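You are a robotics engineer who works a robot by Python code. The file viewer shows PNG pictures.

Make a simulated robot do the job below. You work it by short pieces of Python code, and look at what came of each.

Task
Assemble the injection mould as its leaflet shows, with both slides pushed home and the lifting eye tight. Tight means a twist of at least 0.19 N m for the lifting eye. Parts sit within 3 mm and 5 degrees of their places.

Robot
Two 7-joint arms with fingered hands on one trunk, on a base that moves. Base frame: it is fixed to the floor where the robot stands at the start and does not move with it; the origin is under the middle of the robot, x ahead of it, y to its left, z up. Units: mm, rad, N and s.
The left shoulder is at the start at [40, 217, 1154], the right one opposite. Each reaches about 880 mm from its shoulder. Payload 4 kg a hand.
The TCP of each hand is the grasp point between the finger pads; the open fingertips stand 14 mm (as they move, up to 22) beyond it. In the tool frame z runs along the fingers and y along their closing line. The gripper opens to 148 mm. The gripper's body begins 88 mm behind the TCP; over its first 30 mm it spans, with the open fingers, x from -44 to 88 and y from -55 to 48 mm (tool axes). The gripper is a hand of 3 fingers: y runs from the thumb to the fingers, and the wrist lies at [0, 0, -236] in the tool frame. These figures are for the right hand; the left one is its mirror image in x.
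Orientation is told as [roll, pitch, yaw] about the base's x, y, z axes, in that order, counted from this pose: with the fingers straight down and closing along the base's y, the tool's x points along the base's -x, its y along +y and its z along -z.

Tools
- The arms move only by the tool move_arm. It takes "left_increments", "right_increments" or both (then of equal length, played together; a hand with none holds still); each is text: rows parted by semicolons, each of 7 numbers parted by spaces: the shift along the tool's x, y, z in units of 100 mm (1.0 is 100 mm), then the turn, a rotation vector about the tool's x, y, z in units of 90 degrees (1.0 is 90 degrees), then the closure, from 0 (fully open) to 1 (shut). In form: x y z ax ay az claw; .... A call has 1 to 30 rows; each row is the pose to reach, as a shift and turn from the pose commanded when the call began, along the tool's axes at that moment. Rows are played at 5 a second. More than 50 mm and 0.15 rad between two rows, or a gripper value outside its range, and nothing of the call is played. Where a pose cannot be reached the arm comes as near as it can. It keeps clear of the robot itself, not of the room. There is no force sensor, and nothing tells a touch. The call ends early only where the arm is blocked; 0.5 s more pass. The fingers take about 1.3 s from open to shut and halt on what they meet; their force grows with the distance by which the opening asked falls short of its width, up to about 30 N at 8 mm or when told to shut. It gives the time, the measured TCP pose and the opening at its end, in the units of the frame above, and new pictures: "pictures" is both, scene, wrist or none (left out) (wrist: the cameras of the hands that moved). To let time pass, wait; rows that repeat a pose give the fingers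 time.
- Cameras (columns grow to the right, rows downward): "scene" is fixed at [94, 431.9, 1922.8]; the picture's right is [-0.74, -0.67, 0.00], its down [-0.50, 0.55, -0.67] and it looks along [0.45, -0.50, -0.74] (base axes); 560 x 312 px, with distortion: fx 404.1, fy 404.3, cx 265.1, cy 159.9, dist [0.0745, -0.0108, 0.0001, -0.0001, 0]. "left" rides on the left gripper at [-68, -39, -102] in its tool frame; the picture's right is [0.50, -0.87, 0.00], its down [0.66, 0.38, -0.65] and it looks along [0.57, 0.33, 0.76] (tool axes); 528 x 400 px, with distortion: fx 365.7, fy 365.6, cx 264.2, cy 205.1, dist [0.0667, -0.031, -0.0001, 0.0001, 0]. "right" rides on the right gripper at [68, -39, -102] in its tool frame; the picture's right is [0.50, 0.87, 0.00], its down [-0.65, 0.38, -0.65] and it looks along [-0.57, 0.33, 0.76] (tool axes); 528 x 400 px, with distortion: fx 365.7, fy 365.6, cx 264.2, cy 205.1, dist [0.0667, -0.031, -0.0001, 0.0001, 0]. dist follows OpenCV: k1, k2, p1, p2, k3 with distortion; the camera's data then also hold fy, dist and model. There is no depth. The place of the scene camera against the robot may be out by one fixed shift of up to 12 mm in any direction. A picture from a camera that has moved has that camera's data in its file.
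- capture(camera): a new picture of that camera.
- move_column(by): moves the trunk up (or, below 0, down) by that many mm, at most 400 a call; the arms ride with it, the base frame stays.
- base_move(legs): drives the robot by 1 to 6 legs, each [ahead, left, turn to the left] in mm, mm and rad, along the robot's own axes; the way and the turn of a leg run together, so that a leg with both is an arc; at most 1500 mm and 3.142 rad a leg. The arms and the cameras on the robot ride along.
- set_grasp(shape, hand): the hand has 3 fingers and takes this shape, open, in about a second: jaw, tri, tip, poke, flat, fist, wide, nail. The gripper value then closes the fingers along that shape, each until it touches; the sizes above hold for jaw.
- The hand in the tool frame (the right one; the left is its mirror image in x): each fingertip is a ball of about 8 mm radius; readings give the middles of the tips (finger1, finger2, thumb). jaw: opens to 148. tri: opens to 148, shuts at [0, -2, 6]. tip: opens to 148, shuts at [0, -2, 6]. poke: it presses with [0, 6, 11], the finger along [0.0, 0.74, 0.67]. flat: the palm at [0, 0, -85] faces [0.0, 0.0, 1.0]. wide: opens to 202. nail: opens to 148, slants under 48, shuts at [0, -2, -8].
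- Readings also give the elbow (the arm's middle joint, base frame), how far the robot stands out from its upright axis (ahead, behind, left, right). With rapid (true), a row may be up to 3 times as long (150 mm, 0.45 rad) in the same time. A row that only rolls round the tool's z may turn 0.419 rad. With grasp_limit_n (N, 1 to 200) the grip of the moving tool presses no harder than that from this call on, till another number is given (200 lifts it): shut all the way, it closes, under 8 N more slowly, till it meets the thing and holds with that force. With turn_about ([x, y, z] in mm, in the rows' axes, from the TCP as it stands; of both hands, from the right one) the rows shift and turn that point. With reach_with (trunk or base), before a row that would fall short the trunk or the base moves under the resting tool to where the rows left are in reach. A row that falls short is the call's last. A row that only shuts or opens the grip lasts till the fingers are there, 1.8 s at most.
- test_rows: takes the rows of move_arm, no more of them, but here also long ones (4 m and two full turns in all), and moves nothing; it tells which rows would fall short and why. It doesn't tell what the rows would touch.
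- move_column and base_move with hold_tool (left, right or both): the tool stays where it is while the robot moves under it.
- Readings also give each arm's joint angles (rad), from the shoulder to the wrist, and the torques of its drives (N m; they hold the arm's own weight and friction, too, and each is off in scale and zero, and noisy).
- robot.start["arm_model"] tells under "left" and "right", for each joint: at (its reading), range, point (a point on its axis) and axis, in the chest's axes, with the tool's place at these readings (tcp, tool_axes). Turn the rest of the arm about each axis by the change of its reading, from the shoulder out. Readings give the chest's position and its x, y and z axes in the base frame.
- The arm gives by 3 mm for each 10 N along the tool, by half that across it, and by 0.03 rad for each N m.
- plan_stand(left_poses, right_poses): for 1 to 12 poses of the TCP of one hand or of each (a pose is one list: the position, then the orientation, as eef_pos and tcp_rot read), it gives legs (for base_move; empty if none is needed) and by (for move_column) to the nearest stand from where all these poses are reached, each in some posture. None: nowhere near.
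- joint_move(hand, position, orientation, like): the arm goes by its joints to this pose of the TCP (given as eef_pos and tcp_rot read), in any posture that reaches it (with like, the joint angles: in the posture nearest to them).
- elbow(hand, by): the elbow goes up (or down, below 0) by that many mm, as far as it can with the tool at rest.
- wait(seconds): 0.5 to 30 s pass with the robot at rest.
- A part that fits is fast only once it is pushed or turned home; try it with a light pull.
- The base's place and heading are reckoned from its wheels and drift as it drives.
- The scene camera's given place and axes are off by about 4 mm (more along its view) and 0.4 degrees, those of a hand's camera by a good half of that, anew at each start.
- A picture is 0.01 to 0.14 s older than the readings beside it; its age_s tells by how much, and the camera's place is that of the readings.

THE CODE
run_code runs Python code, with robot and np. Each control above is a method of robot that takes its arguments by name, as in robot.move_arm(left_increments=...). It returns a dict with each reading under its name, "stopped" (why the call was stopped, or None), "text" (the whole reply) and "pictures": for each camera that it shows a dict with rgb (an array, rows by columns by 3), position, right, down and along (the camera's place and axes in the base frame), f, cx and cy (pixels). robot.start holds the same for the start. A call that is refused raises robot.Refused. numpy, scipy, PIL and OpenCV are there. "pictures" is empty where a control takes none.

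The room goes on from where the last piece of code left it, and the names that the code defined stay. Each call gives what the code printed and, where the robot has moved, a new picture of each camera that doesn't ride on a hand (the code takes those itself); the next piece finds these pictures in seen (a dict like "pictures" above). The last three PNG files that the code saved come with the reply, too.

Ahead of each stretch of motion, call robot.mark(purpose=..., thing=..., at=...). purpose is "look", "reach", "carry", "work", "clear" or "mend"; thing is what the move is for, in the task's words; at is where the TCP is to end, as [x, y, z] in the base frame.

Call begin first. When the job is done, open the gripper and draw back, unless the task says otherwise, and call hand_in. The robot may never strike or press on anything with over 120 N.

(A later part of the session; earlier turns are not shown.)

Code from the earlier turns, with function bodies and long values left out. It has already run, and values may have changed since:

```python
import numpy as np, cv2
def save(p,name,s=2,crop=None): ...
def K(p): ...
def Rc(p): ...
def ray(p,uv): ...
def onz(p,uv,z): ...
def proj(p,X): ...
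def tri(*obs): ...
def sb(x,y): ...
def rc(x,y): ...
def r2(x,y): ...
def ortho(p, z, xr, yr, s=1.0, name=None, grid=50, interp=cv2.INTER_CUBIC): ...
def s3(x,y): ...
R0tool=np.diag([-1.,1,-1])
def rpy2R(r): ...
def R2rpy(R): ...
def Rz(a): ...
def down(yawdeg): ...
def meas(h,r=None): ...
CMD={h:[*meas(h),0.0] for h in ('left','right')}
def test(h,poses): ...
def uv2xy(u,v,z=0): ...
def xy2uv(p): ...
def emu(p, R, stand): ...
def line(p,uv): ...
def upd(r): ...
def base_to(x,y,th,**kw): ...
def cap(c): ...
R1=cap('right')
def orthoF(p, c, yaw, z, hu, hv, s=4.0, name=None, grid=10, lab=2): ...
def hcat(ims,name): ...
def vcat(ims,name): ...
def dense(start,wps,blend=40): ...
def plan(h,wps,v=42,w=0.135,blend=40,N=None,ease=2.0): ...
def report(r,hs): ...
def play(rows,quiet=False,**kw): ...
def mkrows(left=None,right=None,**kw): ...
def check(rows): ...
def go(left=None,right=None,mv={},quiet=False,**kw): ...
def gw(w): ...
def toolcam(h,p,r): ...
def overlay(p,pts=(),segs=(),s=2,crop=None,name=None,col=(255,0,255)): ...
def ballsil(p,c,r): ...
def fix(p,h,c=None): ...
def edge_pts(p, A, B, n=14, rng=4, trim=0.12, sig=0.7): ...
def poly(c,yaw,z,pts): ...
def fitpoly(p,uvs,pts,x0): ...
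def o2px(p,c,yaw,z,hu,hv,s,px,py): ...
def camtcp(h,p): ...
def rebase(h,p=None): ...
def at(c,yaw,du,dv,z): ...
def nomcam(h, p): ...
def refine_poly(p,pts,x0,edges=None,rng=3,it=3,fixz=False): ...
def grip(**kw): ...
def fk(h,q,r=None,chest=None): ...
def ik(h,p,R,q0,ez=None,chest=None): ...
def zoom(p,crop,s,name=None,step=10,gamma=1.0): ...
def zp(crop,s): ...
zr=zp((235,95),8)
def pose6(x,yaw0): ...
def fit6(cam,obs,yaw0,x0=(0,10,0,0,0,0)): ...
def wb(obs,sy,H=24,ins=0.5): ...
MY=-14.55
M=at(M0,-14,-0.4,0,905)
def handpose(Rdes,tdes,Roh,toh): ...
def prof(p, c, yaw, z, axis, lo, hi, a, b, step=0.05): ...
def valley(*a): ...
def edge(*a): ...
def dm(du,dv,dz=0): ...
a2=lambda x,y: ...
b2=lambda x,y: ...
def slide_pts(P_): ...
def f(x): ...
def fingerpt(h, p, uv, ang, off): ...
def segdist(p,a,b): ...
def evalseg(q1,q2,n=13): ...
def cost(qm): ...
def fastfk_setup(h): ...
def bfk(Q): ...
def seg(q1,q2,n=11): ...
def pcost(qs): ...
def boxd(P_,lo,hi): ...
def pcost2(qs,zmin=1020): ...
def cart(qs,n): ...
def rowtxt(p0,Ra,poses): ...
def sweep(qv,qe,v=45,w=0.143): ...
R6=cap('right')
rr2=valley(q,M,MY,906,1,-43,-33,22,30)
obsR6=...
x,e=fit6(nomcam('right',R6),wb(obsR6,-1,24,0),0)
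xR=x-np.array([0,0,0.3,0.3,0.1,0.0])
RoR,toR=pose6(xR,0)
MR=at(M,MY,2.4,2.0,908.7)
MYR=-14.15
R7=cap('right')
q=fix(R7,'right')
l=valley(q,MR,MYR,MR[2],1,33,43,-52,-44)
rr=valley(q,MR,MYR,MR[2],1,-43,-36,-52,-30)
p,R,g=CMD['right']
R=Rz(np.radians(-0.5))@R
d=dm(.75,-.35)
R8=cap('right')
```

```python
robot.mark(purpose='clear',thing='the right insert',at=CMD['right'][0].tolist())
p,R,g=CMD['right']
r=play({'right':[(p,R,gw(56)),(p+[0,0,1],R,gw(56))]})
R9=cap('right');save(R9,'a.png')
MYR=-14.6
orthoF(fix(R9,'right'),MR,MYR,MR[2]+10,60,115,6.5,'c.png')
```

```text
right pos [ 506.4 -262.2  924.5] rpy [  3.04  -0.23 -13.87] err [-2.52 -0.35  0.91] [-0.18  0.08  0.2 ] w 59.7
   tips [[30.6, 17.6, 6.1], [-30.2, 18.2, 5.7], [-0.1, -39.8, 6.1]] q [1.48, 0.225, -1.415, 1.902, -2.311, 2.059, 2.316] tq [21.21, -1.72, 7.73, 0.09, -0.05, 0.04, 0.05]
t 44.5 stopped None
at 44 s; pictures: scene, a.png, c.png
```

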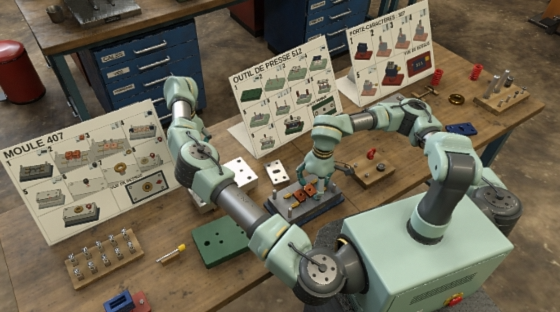

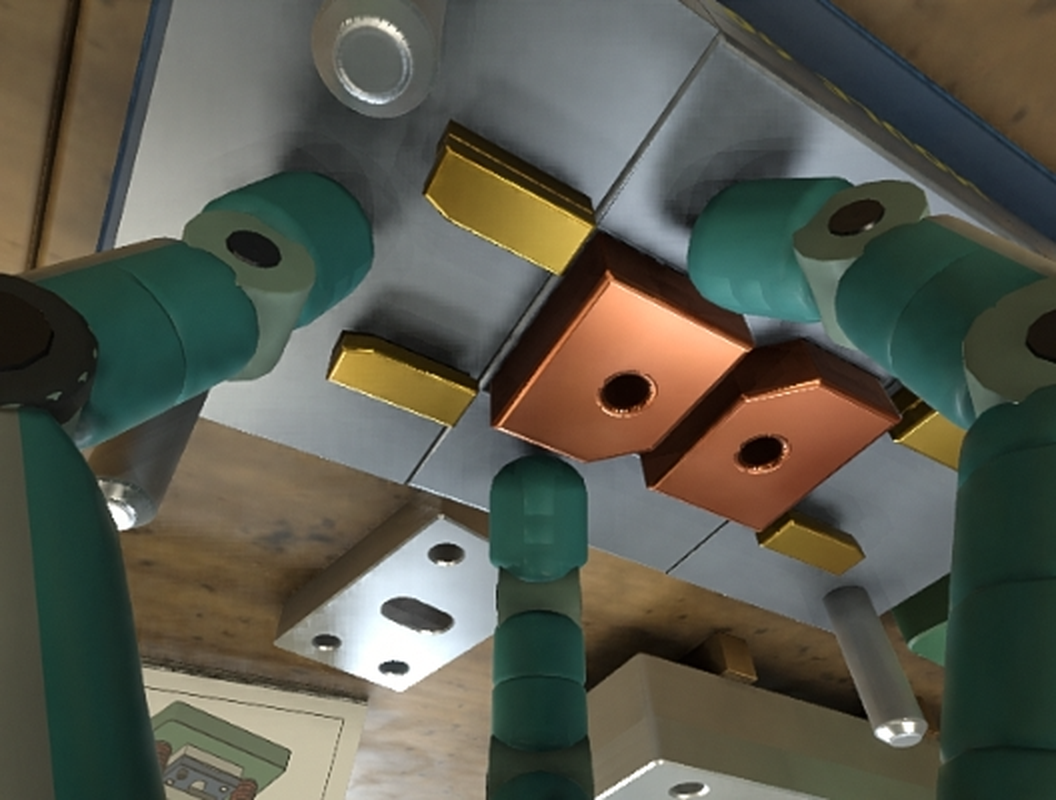

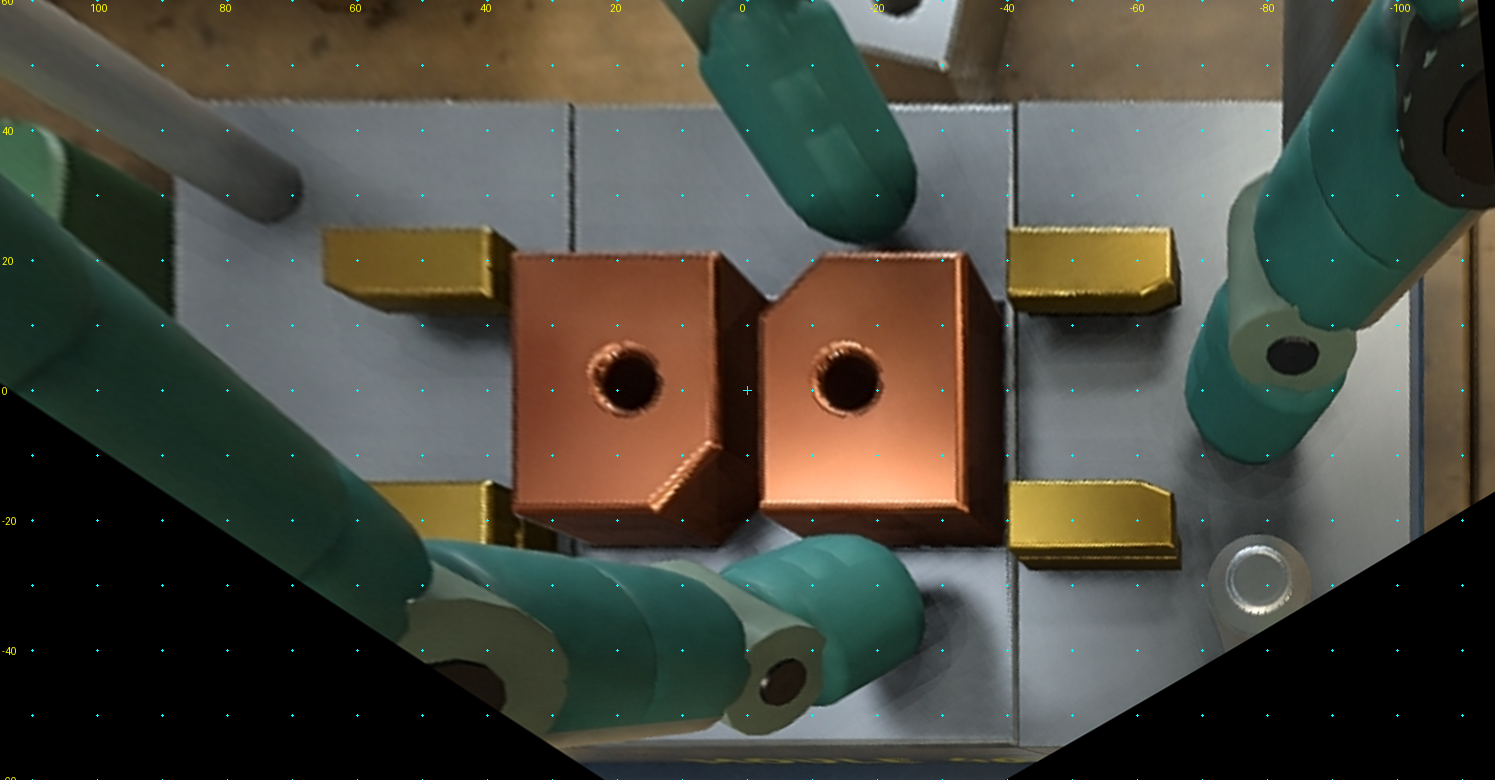

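```python
HOLE={'L':at(MR,MYR,1.7,18.7,MR[2]+10),'R':at(MR,MYR,1.7,-15.3,MR[2]+10)}
pA=onz(fix(R1,'right'),r2(841,564),901); pB=onz(fix(R1,'right'),r2(805,601),901); print(pA,pB)
p=CMD['right'][0]
robot.mark(purpose='reach',thing='the first core pin',at=[pA[0],pA[1],975])
r=go(right=[(p+[0,0,75],down(-10),gw(60)),(np.array([pA[0],pA[1],995.]),down(46),gw(110))],blend=35)
r=upd(robot.set_grasp(shape='tip',hand='right')); CMD['right'][2]=0.0; report(r,['right'])
R10=cap('right');save(R10,'a.png')
```

```text
[ 418.1  -431.06  901.  ] [ 468.27 -444.5   901.  ]
right pos [ 413.7 -434.   995.8] rpy [ 0.11 -0.17 46.01] err [-4.4  -2.94  0.8 ] [ 0.2  -0.04  0.01] w 109.2
   tips [[53.2, 31.4, 6.0], [-54.8, 31.3, 6.0], [0.2, -62.6, 6.2]] q [1.777, 0.745, -1.538, 2.133, -2.016, 1.998, 1.035] tq [18.13, -3.12, 7.39, -1.94, -0.2, 0.03, 0.15]
t 48.0 stopped None
right pos [ 413.9 -433.9  995.7] rpy [ 0.11 -0.17 46.01] err [-4.2  -2.84  0.7 ] [ 0.2  -0.04  0.01] w 143.9
   tips [[70.8, 40.8, 6.6], [-70.9, 40.4, 5.1], [0.4, -81.4, 5.6]] q [1.775, 0.745, -1.538, 2.133, -2.016, 1.998, 1.035] tq [18.74, -2.47, 7.4, -1.6, -0.17, 0.05, 0.1]
t 48.9 stopped None
at 49 s; pictures: scene, a.png
```

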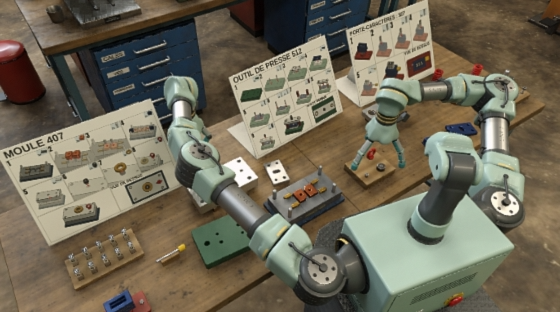

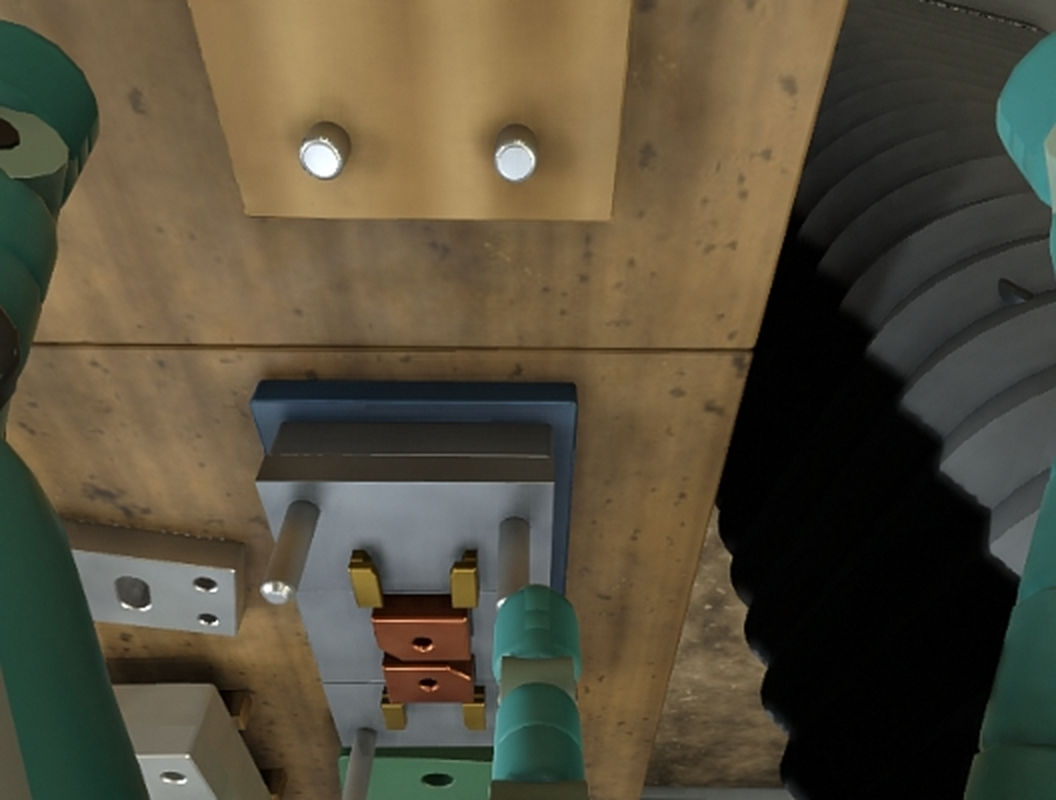

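```python
hcat([zoom(R10,(140,50,280,115),7),zoom(R1,(390,265,435,312),10)],'a.png')
F=lambda p:fix(p,'right')
print(tri((F(R10),r2(516,160)),(F(R1),r2(841,564))),tri((F(R10),r2(321,159)),(F(R1),r2(805,601))))
print('corner',tri((F(R10),r2(612,220)),(F(R1),r2(882,535))))
print('seam',tri((F(R10),r2(753,350)),(F(R1),r2(996,475))))
print(camtcp('right',R10))
```

```text
(array([ 420.99, -429.76,  898.68]), [0.4, 0.4]) (array([ 472.32, -442.54,  898.13]), [0.1, 0.1])
corner (array([ 398.77, -400.4 ,  886.43]), [0.1, 0.1])
seam (array([ 354.48, -319.1 ,  860.04]), [0.4, 0.4])
[ 415.06 -432.18  995.38]
at 49 s; pictures: a.png
```

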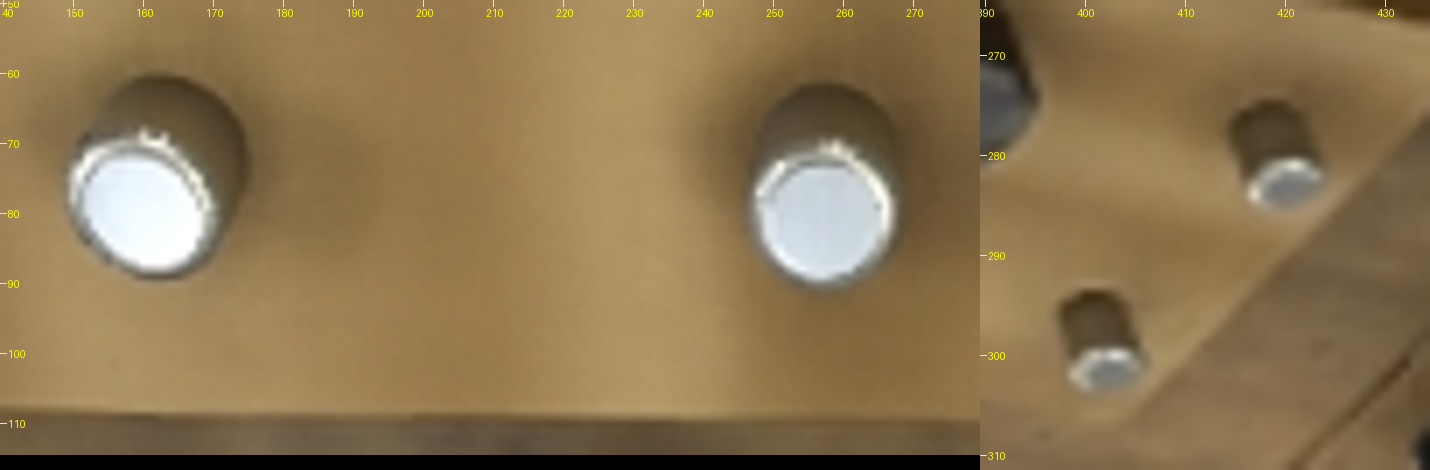

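```python
PA=np.array([420.9,-429.8,898.6]);PB=np.array([472.3,-442.5,898.4])
rebase('right',R10)
robot.mark(purpose='reach',thing='the first core pin',at=[PA[0],PA[1],902])
r=go(right=[(np.array([PA[0],PA[1],945.]),down(46),gw(40)),(np.array([PA[0],PA[1],915.]),down(46),gw(28))],v=25)
R11=cap('right');save(R11,'a.png')
q=nomcam('right',R11);T=[R0tool@np.array(t) for t in r['right_fingertips']]
overlay(q,T,[ballsil(q,c,8) for c in T],5,(130,80,410,300),'b.png'); print(camtcp('right',R11))
```

```text
right pos [ 421.5 -429.9  915.5] rpy [ 0.11 -0.17 46.01] err [ 0.6 -0.1  0.5] [ 0.2  -0.04  0.01] w 33.7
   tips [[15.6, 8.7, 4.8], [-17.1, 9.9, 5.4], [-0.2, -26.6, 5.2]] q [1.606, 0.726, -1.6, 2.149, -2.155, 1.876, 1.122] tq [18.75, -2.17, 7.63, -0.6, -0.2, 0.05, 0.13]
t 51.2 stopped None
[ 421.96 -427.78  915.18]
at 51 s; pictures: scene, a.png, b.png
```

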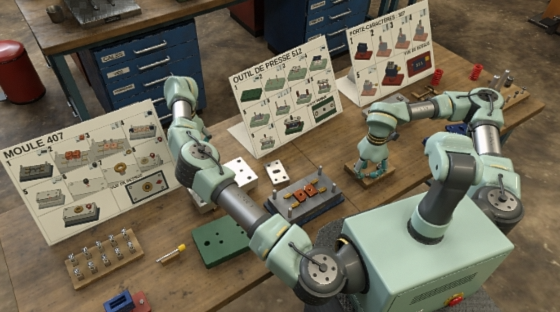

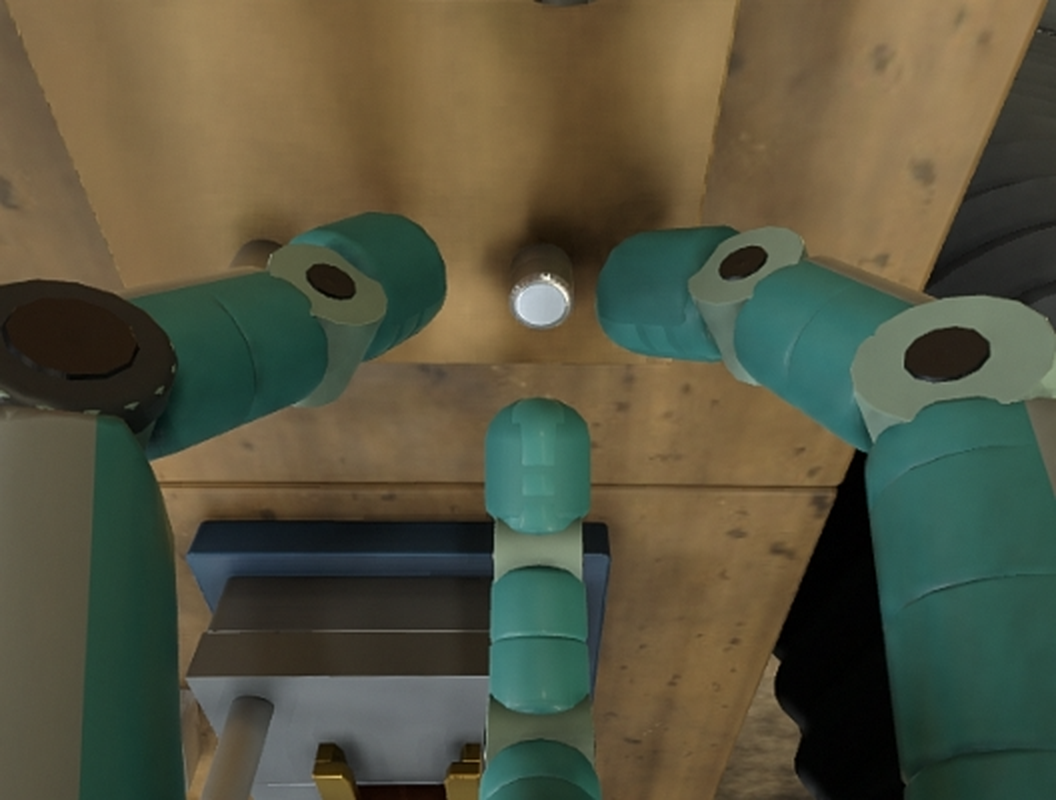

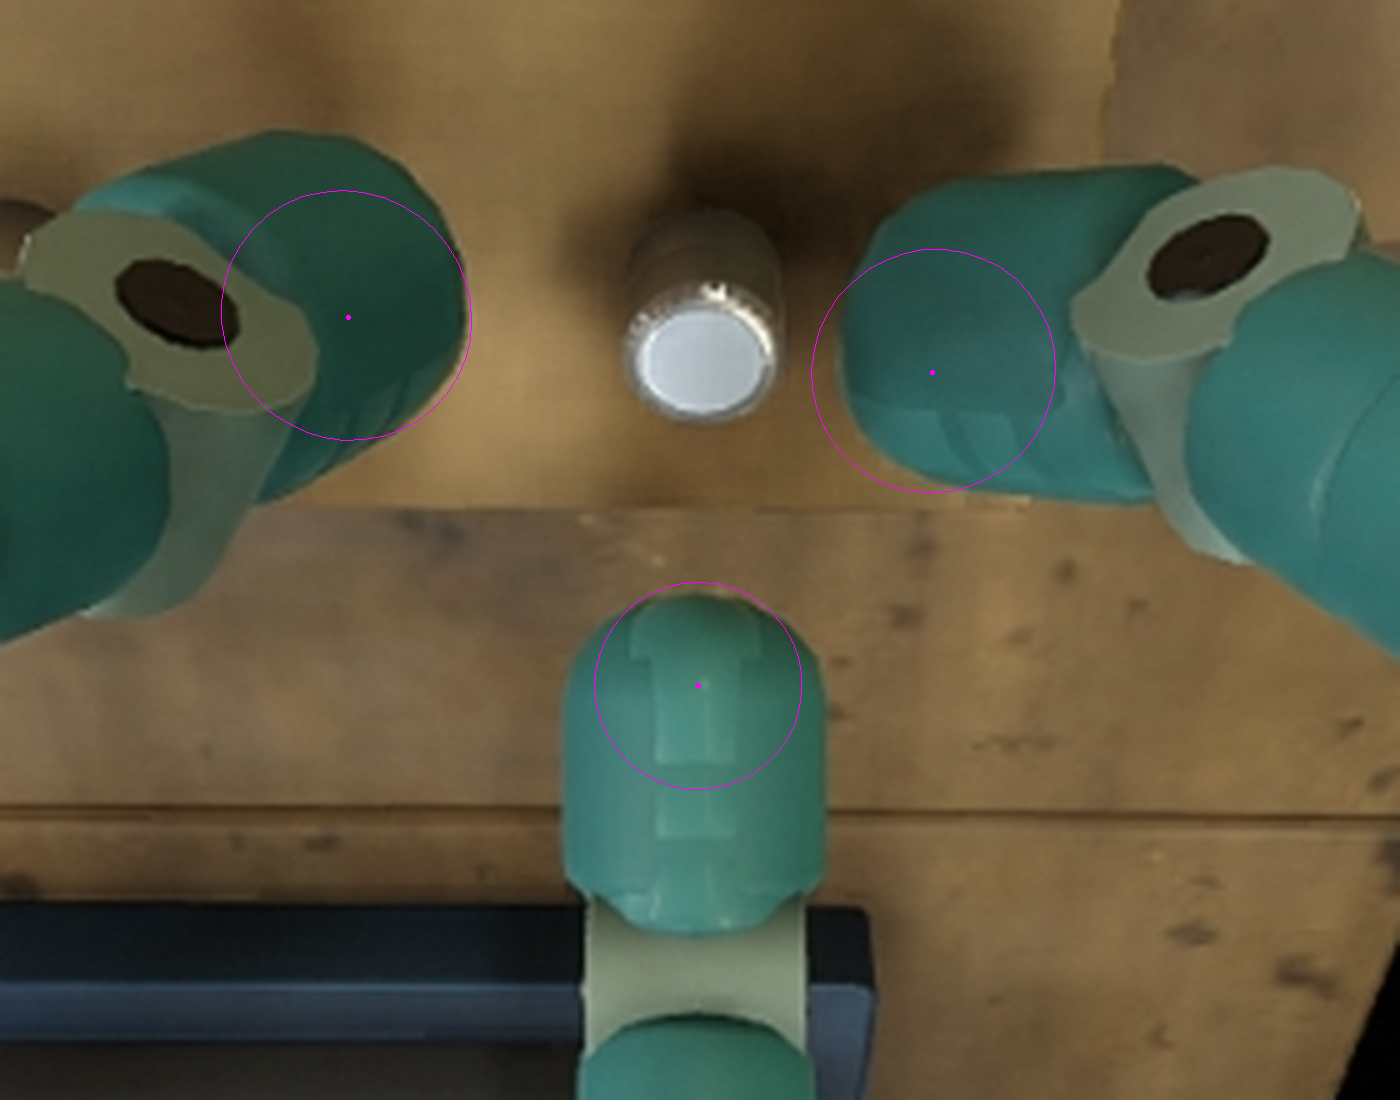

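```python
uv=zp((130,80),5)(702,360)
print(onz(nomcam('right',R11),uv,-16.6), tri((F(R11),uv),(F(R1),r2(841,564))), onz(F(R11),uv,898.6))
PA=onz(F(R11),uv,898.6); rebase('right',R11)
tp=at(PA,46,0,1.0,901.0)
r=go(right=[(tp,down(46),gw(28))],v=8)
R12=cap('right');print(camtcp('right',R12))
r=grip(right=1.0,grasp_limit_n=12)
R13=cap('right');print(camtcp('right',R13))
hcat([zoom(R12,(190,110,350,270),5),zoom(R13,(190,110,350,270),5)],'a.png')
```

```text
[ -2.39  -1.14 -16.6 ] (array([ 421.28, -429.62,  898.27]), [0.5, 0.5]) [ 421.24 -430.4   898.6 ]
right pos [ 421.5 -431.3  905.3] rpy [-0.29 -0.23 45.89] err [ 0.98 -1.59  4.3 ] [-0.03 -0.37 -0.11] w 28.9
   tips [[19.0, 9.4, 5.0], [-17.7, 11.5, 4.8], [-0.5, -21.9, 5.4]] q [1.583, 0.735, -1.613, 2.149, -2.18, 1.857, 1.124] tq [15.3, -2.04, 4.6, 0.31, 0.09, 0.15, 0.15]
t 52.3 stopped None
[ 422.3  -429.84  904.88]
right pos [ 423.1 -431.6  905.1] rpy [-0.46 -0.34 45.95] err [ 2.58 -1.89  4.1 ] [-0.07 -0.57 -0.05] w 14.5
   tips [[13.6, 8.4, 5.7], [-12.4, 6.9, 6.0], [-0.7, -14.2, 6.5]] q [1.583, 0.733, -1.613, 2.15, -2.183, 1.857, 1.127] tq [14.41, -2.08, 4.43, 0.54, 0.42, 0.3, 0.1]
t 53.2 stopped None
[ 422.78 -429.58  905.6 ]
at 53 s; pictures: scene, a.png
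```

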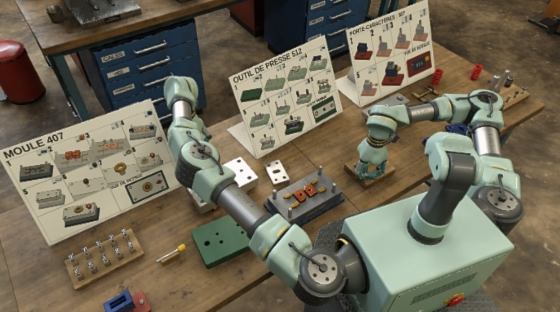

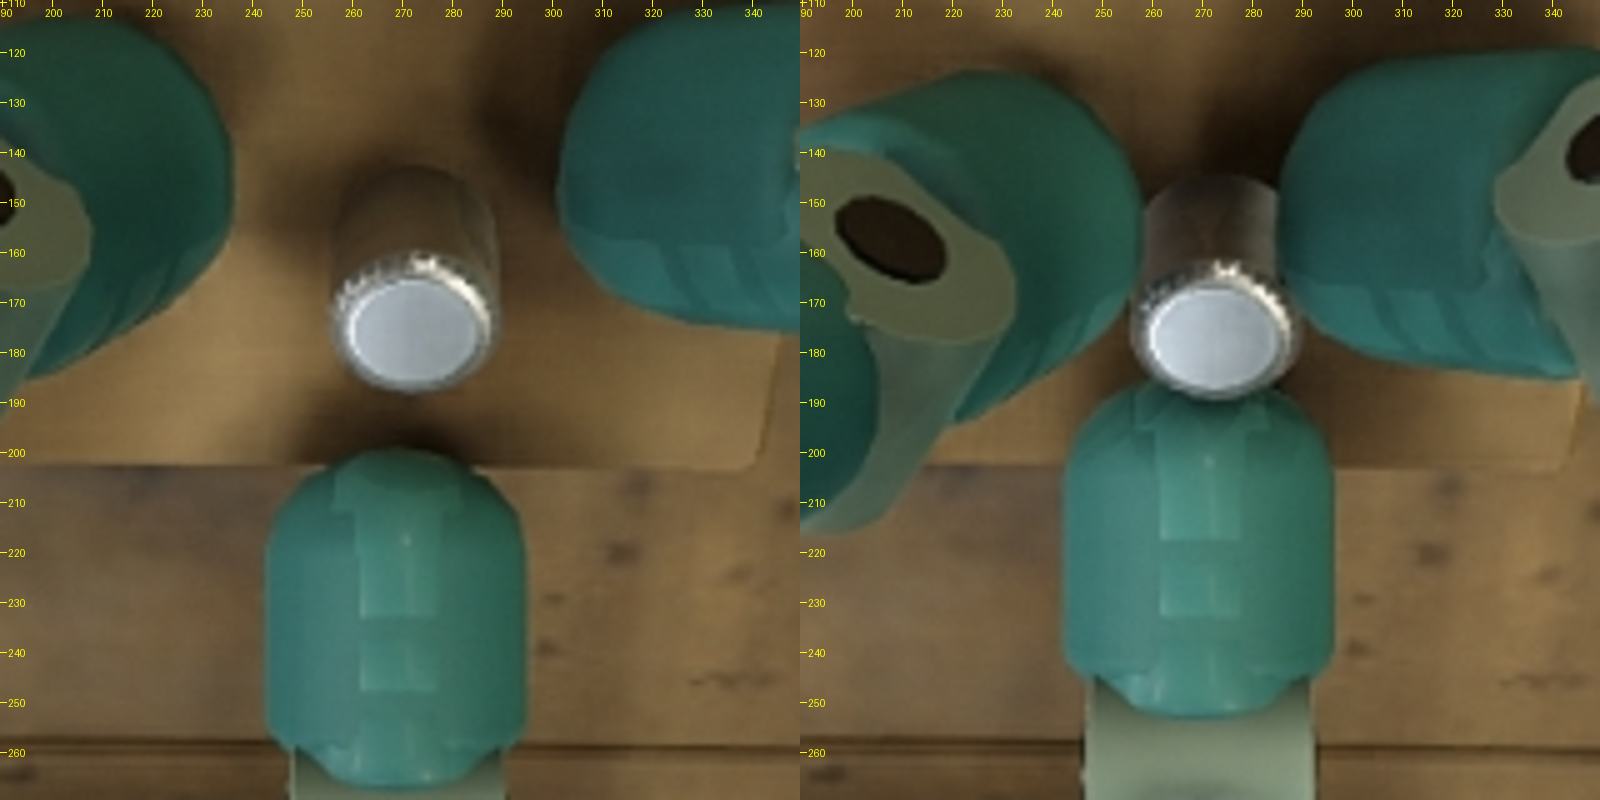

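```python
p,R,g=CMD['right']
robot.mark(purpose='carry',thing='the first core pin',at=(p+[0,0,50]).tolist())
r=play({'right':[(p+[0,0,2],R,1),(p+[0,0,4],R,1)]})
R14=cap('right');print(camtcp('right',R14))
hcat([zoom(R13,(190,110,350,270),5),zoom(R14,(190,110,350,270),5)],'a.png')
```

```text
right pos [ 420.9 -432.3  904.7] rpy [ 0.   -0.29 45.89] err [ 0.38 -2.59 -0.3 ] [ 0.21 -0.2  -0.11] w 9.6
   tips [[11.2, 5.5, 4.8], [-9.3, 5.0, 4.6], [0.3, -9.9, 4.4]] q [1.583, 0.735, -1.611, 2.152, -2.176, 1.859, 1.124] tq [19.36, -1.31, 7.53, 0.5, 0.22, 0.46, 0.1]
t 54.1 stopped None
[ 421.5  -430.31  905.14]
at 54 s; pictures: scene, a.png
```

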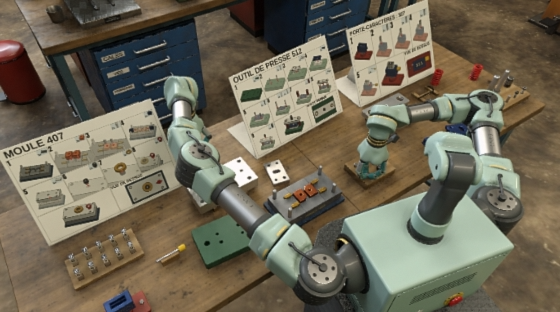

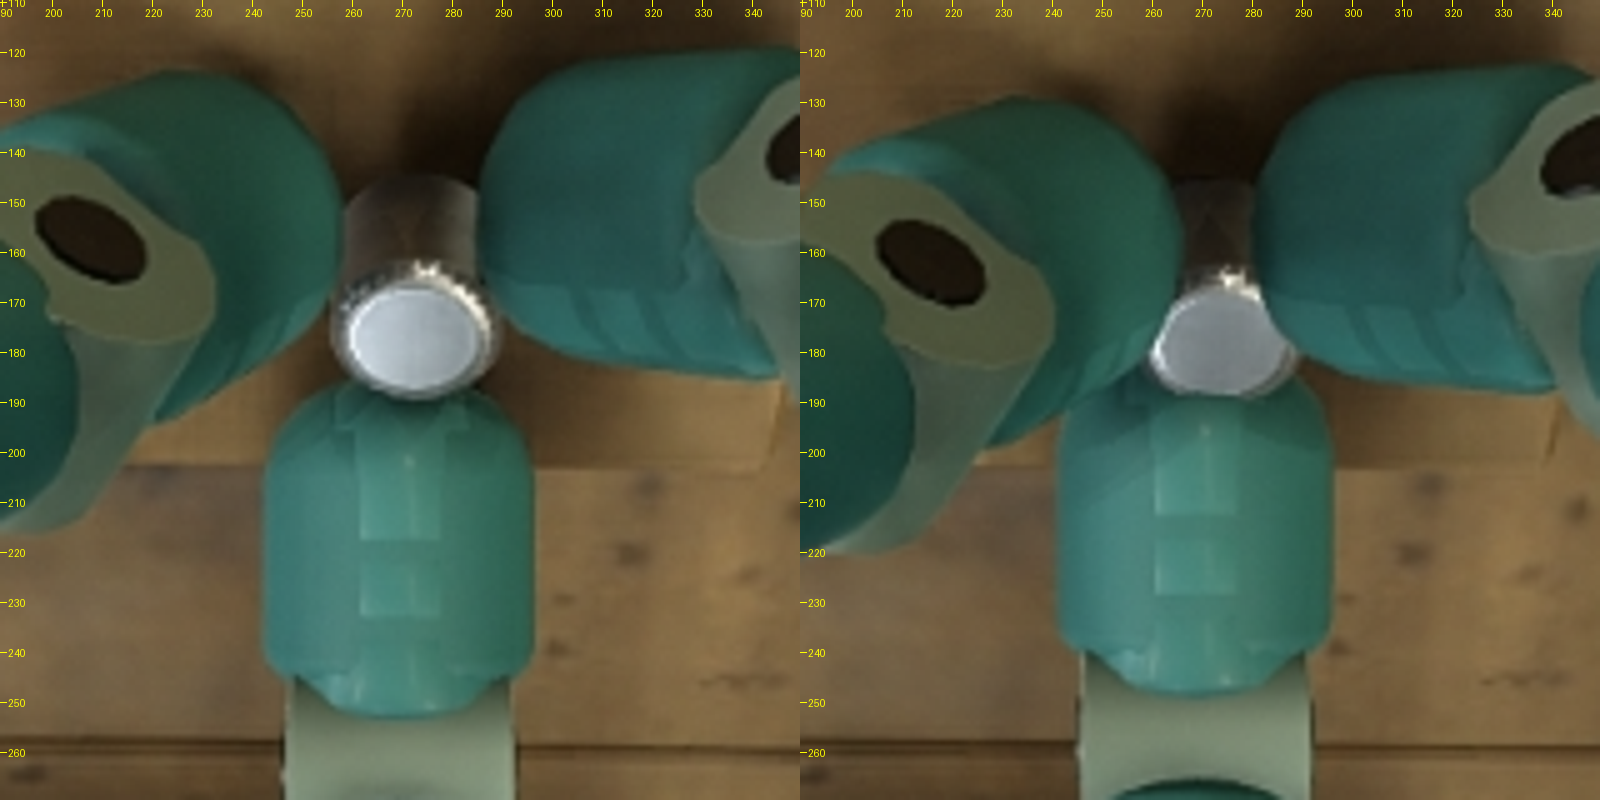

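```python
p,R,g=CMD['right']
r=play({'right':[(p+[0,0,z],R,1) for z in (3,8,14,22,30,38,44)]})
R15=cap('right');print(camtcp('right',R15))
zoom(R15,(190,70,350,230),7,'a.png',gamma=.7); save(cap('scene'),'b.png',10,(340,120,420,200))
```

```text
right pos [ 420.2 -430.7  949.9] rpy [ 0.06 -0.29 45.89] err [-0.32 -0.99  0.9 ] [ 0.25 -0.16 -0.11] w 9.5
   tips [[10.9, 7.7, 5.0], [-8.2, 5.1, 4.3], [0.3, -9.9, 4.4]] q [1.677, 0.733, -1.569, 2.142, -2.094, 1.932, 1.082] tq [19.69, -2.64, 7.98, -1.24, -0.11, 0.13, 0.03]
t 55.9 stopped None
[ 422.03 -430.34  951.98]
at 56 s; pictures: scene, a.png, b.png
```

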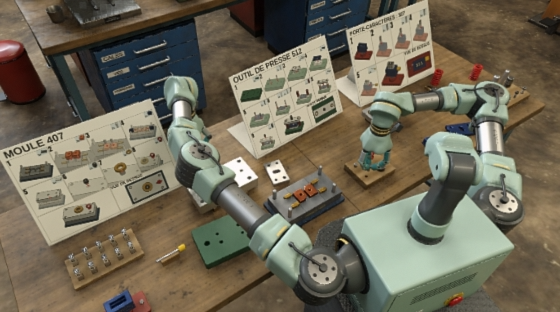

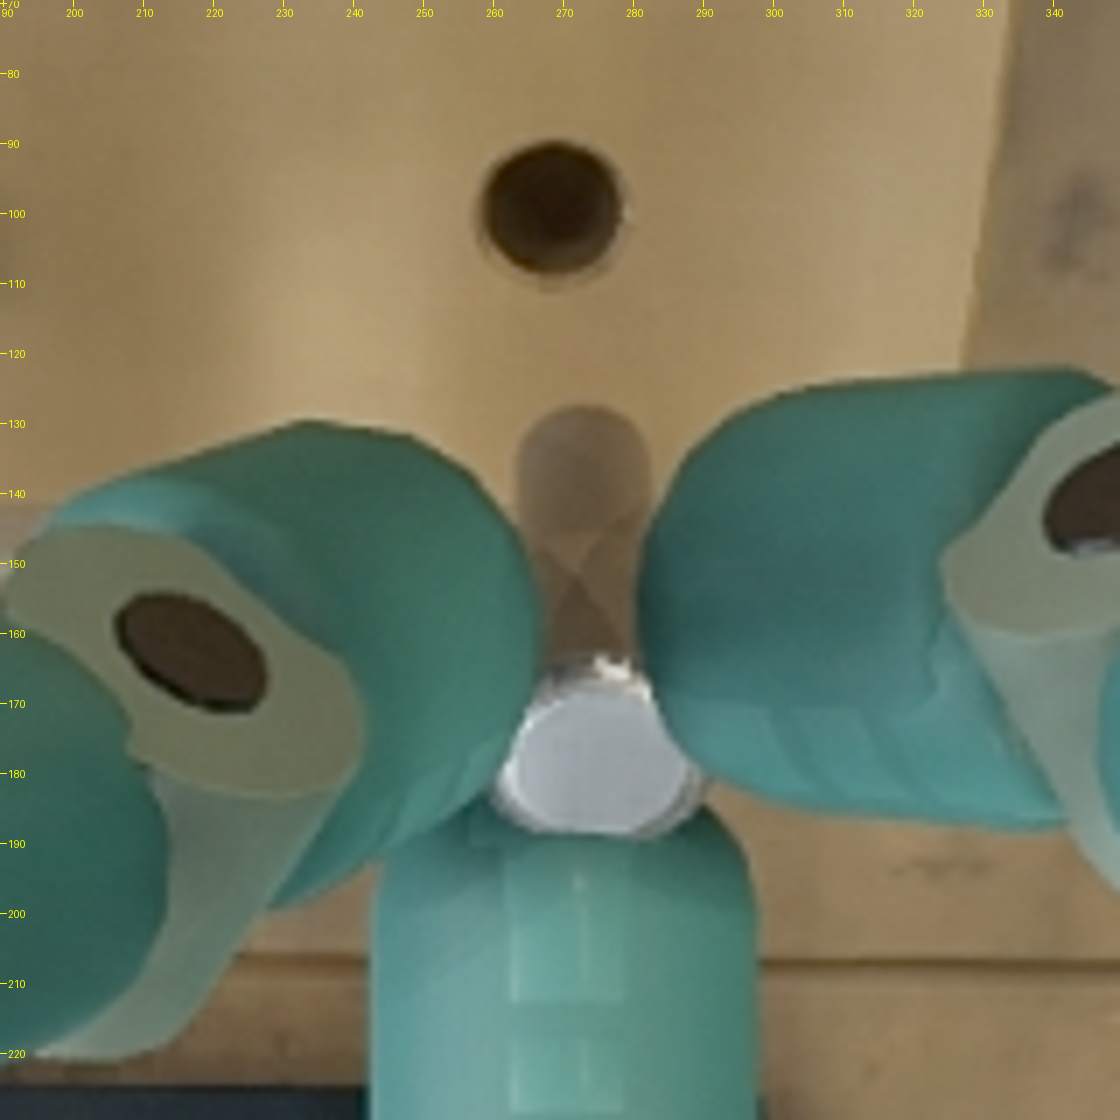

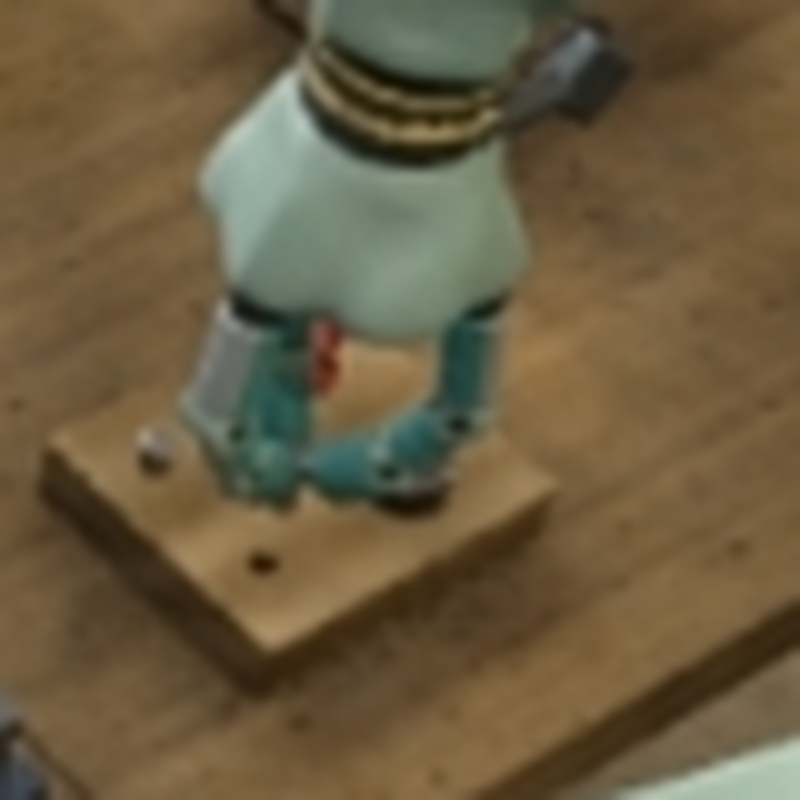

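```python
q=nomcam('right',R15)
top13=onz(q,(272.8,177.3),-6.5); print('top R13',top13,'top now',onz(q,(275,178),-6.5))
for z in (-32,-34,-36,-38,-40):
    X=onz(q,(272.8,136.7),z); c=(X-q['position'])@Rc(q); print(z,X,'dia',19.3*c[2]/365.7)
print('hole',tri((F(R15),(268.4,99.5)),(F(R10),(257.4,71.5))),onz(F(R15),(268.4,99.5),887.5))
```

```text
top R13 [ 0.88  1.81 -6.5 ] top now [ 0.75  2.65 -6.5 ]
-32 [ -0.69   1.4  -32.  ] dia 7.852024387006987
-34 [  0.29   2.02 -34.  ] dia 7.97211161056403
-36 [  1.27   2.65 -36.  ] dia 8.092198834121074
-38 [  2.25   3.28 -38.  ] dia 8.212286057678119
-40 [  3.24   3.91 -40.  ] dia 8.332373281235164
hole (array([ 422.36, -427.51,  879.91]), [0.1, 0.1]) [ 421.72 -430.94  887.5 ]
at 56 s; pictures: none, as the robot has not moved
```

```python
tipA=np.array([0.6,2.2,-34.5])
def over(target,toh,yaw,dz=0): return np.array(target)+[0,0,dz]-Rz(np.radians(yaw))@toh
rebase('right',R15)
tp=over(HOLE['R'],tipA,46,6); p=CMD['right'][0]
robot.mark(purpose='carry',thing='the first core pin into the right insert',at=(tp-[0,0,20]).tolist())
r=go(right=[(p+[0,0,55],down(46),1),(tp+[0,0,45],down(46),1),(tp,down(46),1)],v=30,blend=30)
R16=cap('right');print(camtcp('right',R16))
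save(R16,'b.png');zoom(R16,(190,70,350,230),7,'a.png',gamma=.7)
orthoF(F(R16),MR,MYR,MR[2]+10,50,70,10,'c.png')
```

```text
right pos [ 516.8 -244.5  956.2] rpy [ 0.06 -0.17 45.89] err [ 1.33 -0.93 -3.  ] [ 0.16 -0.08 -0.11] w 9.5
   tips [[10.9, 7.7, 5.0], [-8.2, 5.1, 4.3], [0.3, -9.9, 4.4]] q [1.665, 0.147, -1.538, 1.82, -2.103, 1.937, 1.347] tq [21.16, -1.79, 8.18, -1.1, -0.16, 0.03, 0.08]
t 58.8 stopped None
[ 517.99 -242.79  954.94]
at 59 s; pictures: scene, b.png, a.png, c.png
```

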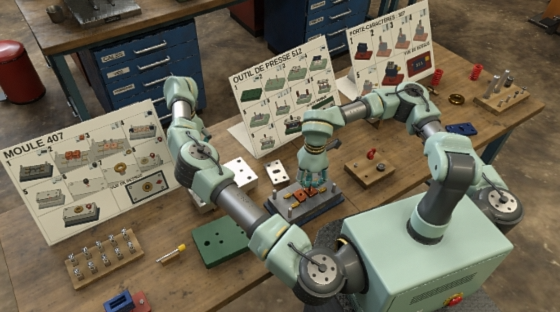

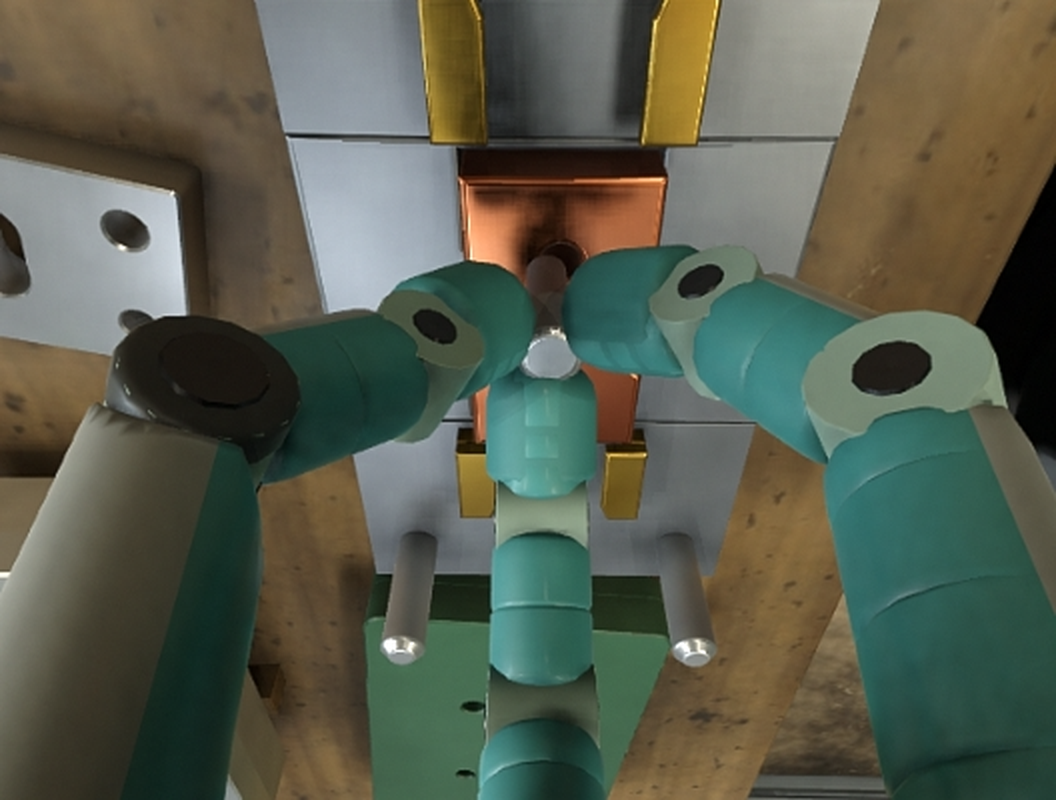

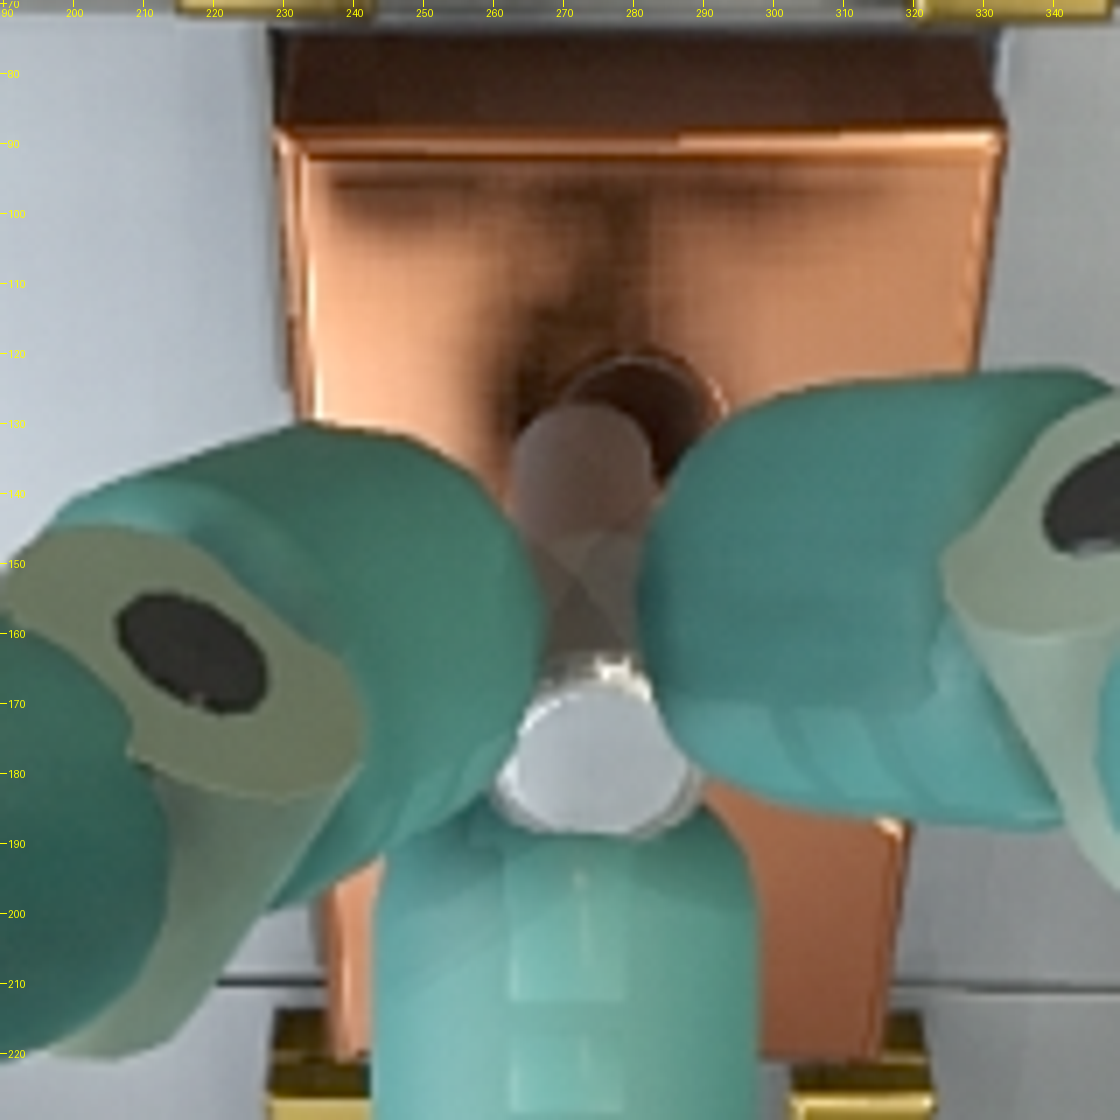

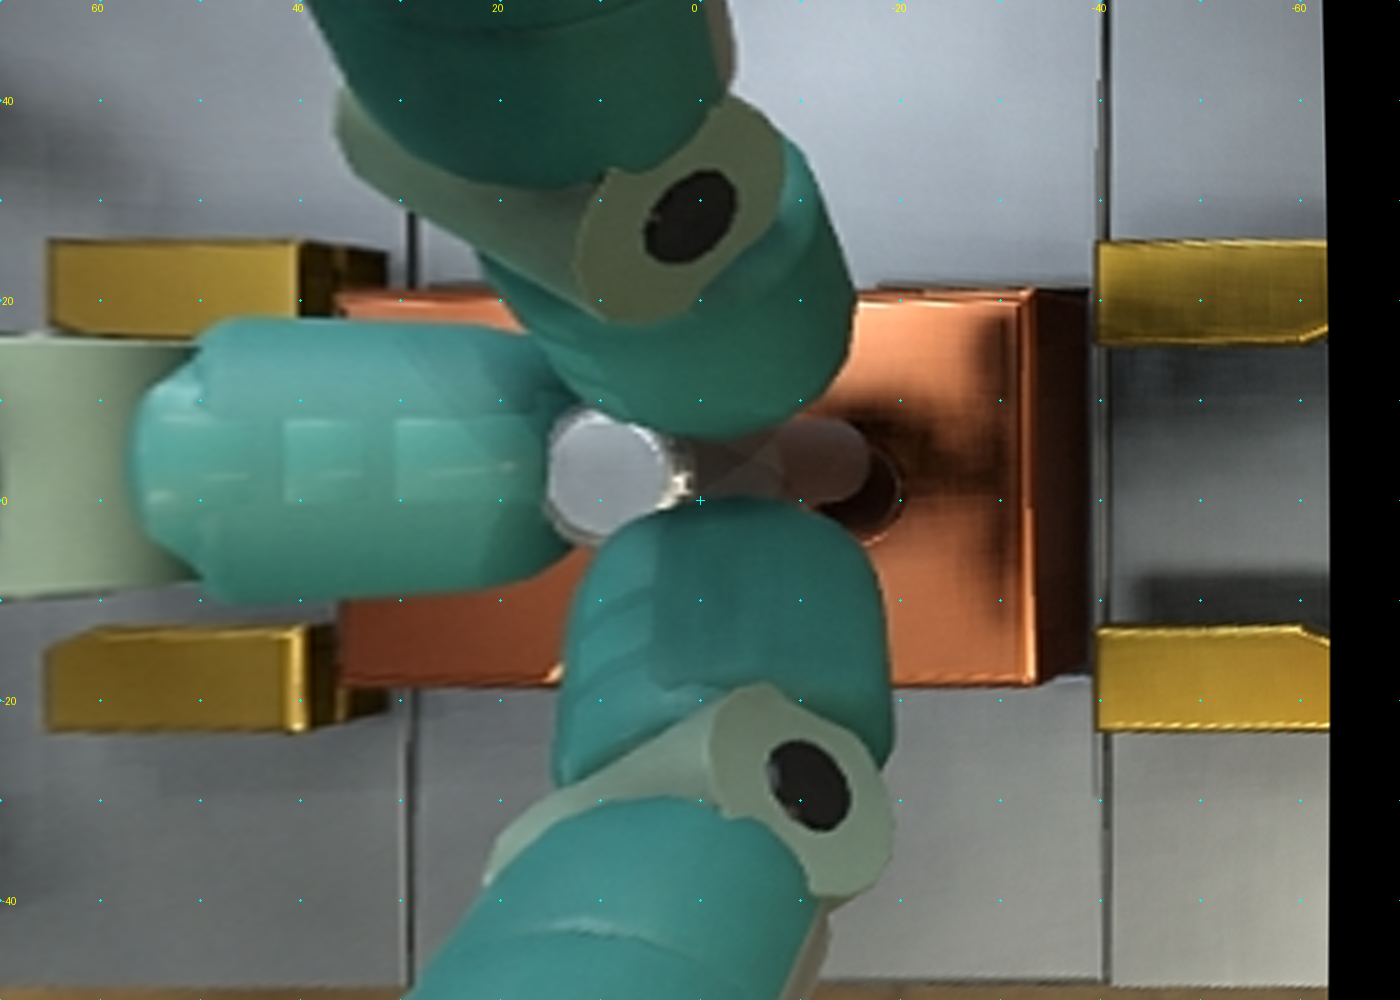

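```python
p,R,g=CMD['right']; d=dm(-2.8,-0.6)
r=play({'right':[(p+d*.7,R,1),(p+d,R,1)]+[(p+d+[0,0,-z],R,1) for z in (1.5,4,7)]})
R17=cap('right');print(camtcp('right',R17))
zoom(R17,(190,70,350,230),7,'a.png',gamma=.7)
```

```text
right pos [ 511.2 -244.4  951. ] rpy [ 0.06 -0.29 45.89] err [-1.41 -0.96 -1.2 ] [ 0.25 -0.16 -0.11] w 9.6
   tips [[12.5, 5.4, 5.2], [-8.1, 6.6, 6.0], [0.3, -9.9, 4.4]] q [1.655, 0.152, -1.541, 1.841, -2.112, 1.932, 1.365] tq [19.7, -2.0, 6.29, -0.85, -0.13, 0.08, 0.1]
t 60.4 stopped None
[ 513.83 -241.54  951.08]
at 60 s; pictures: scene, a.png
```

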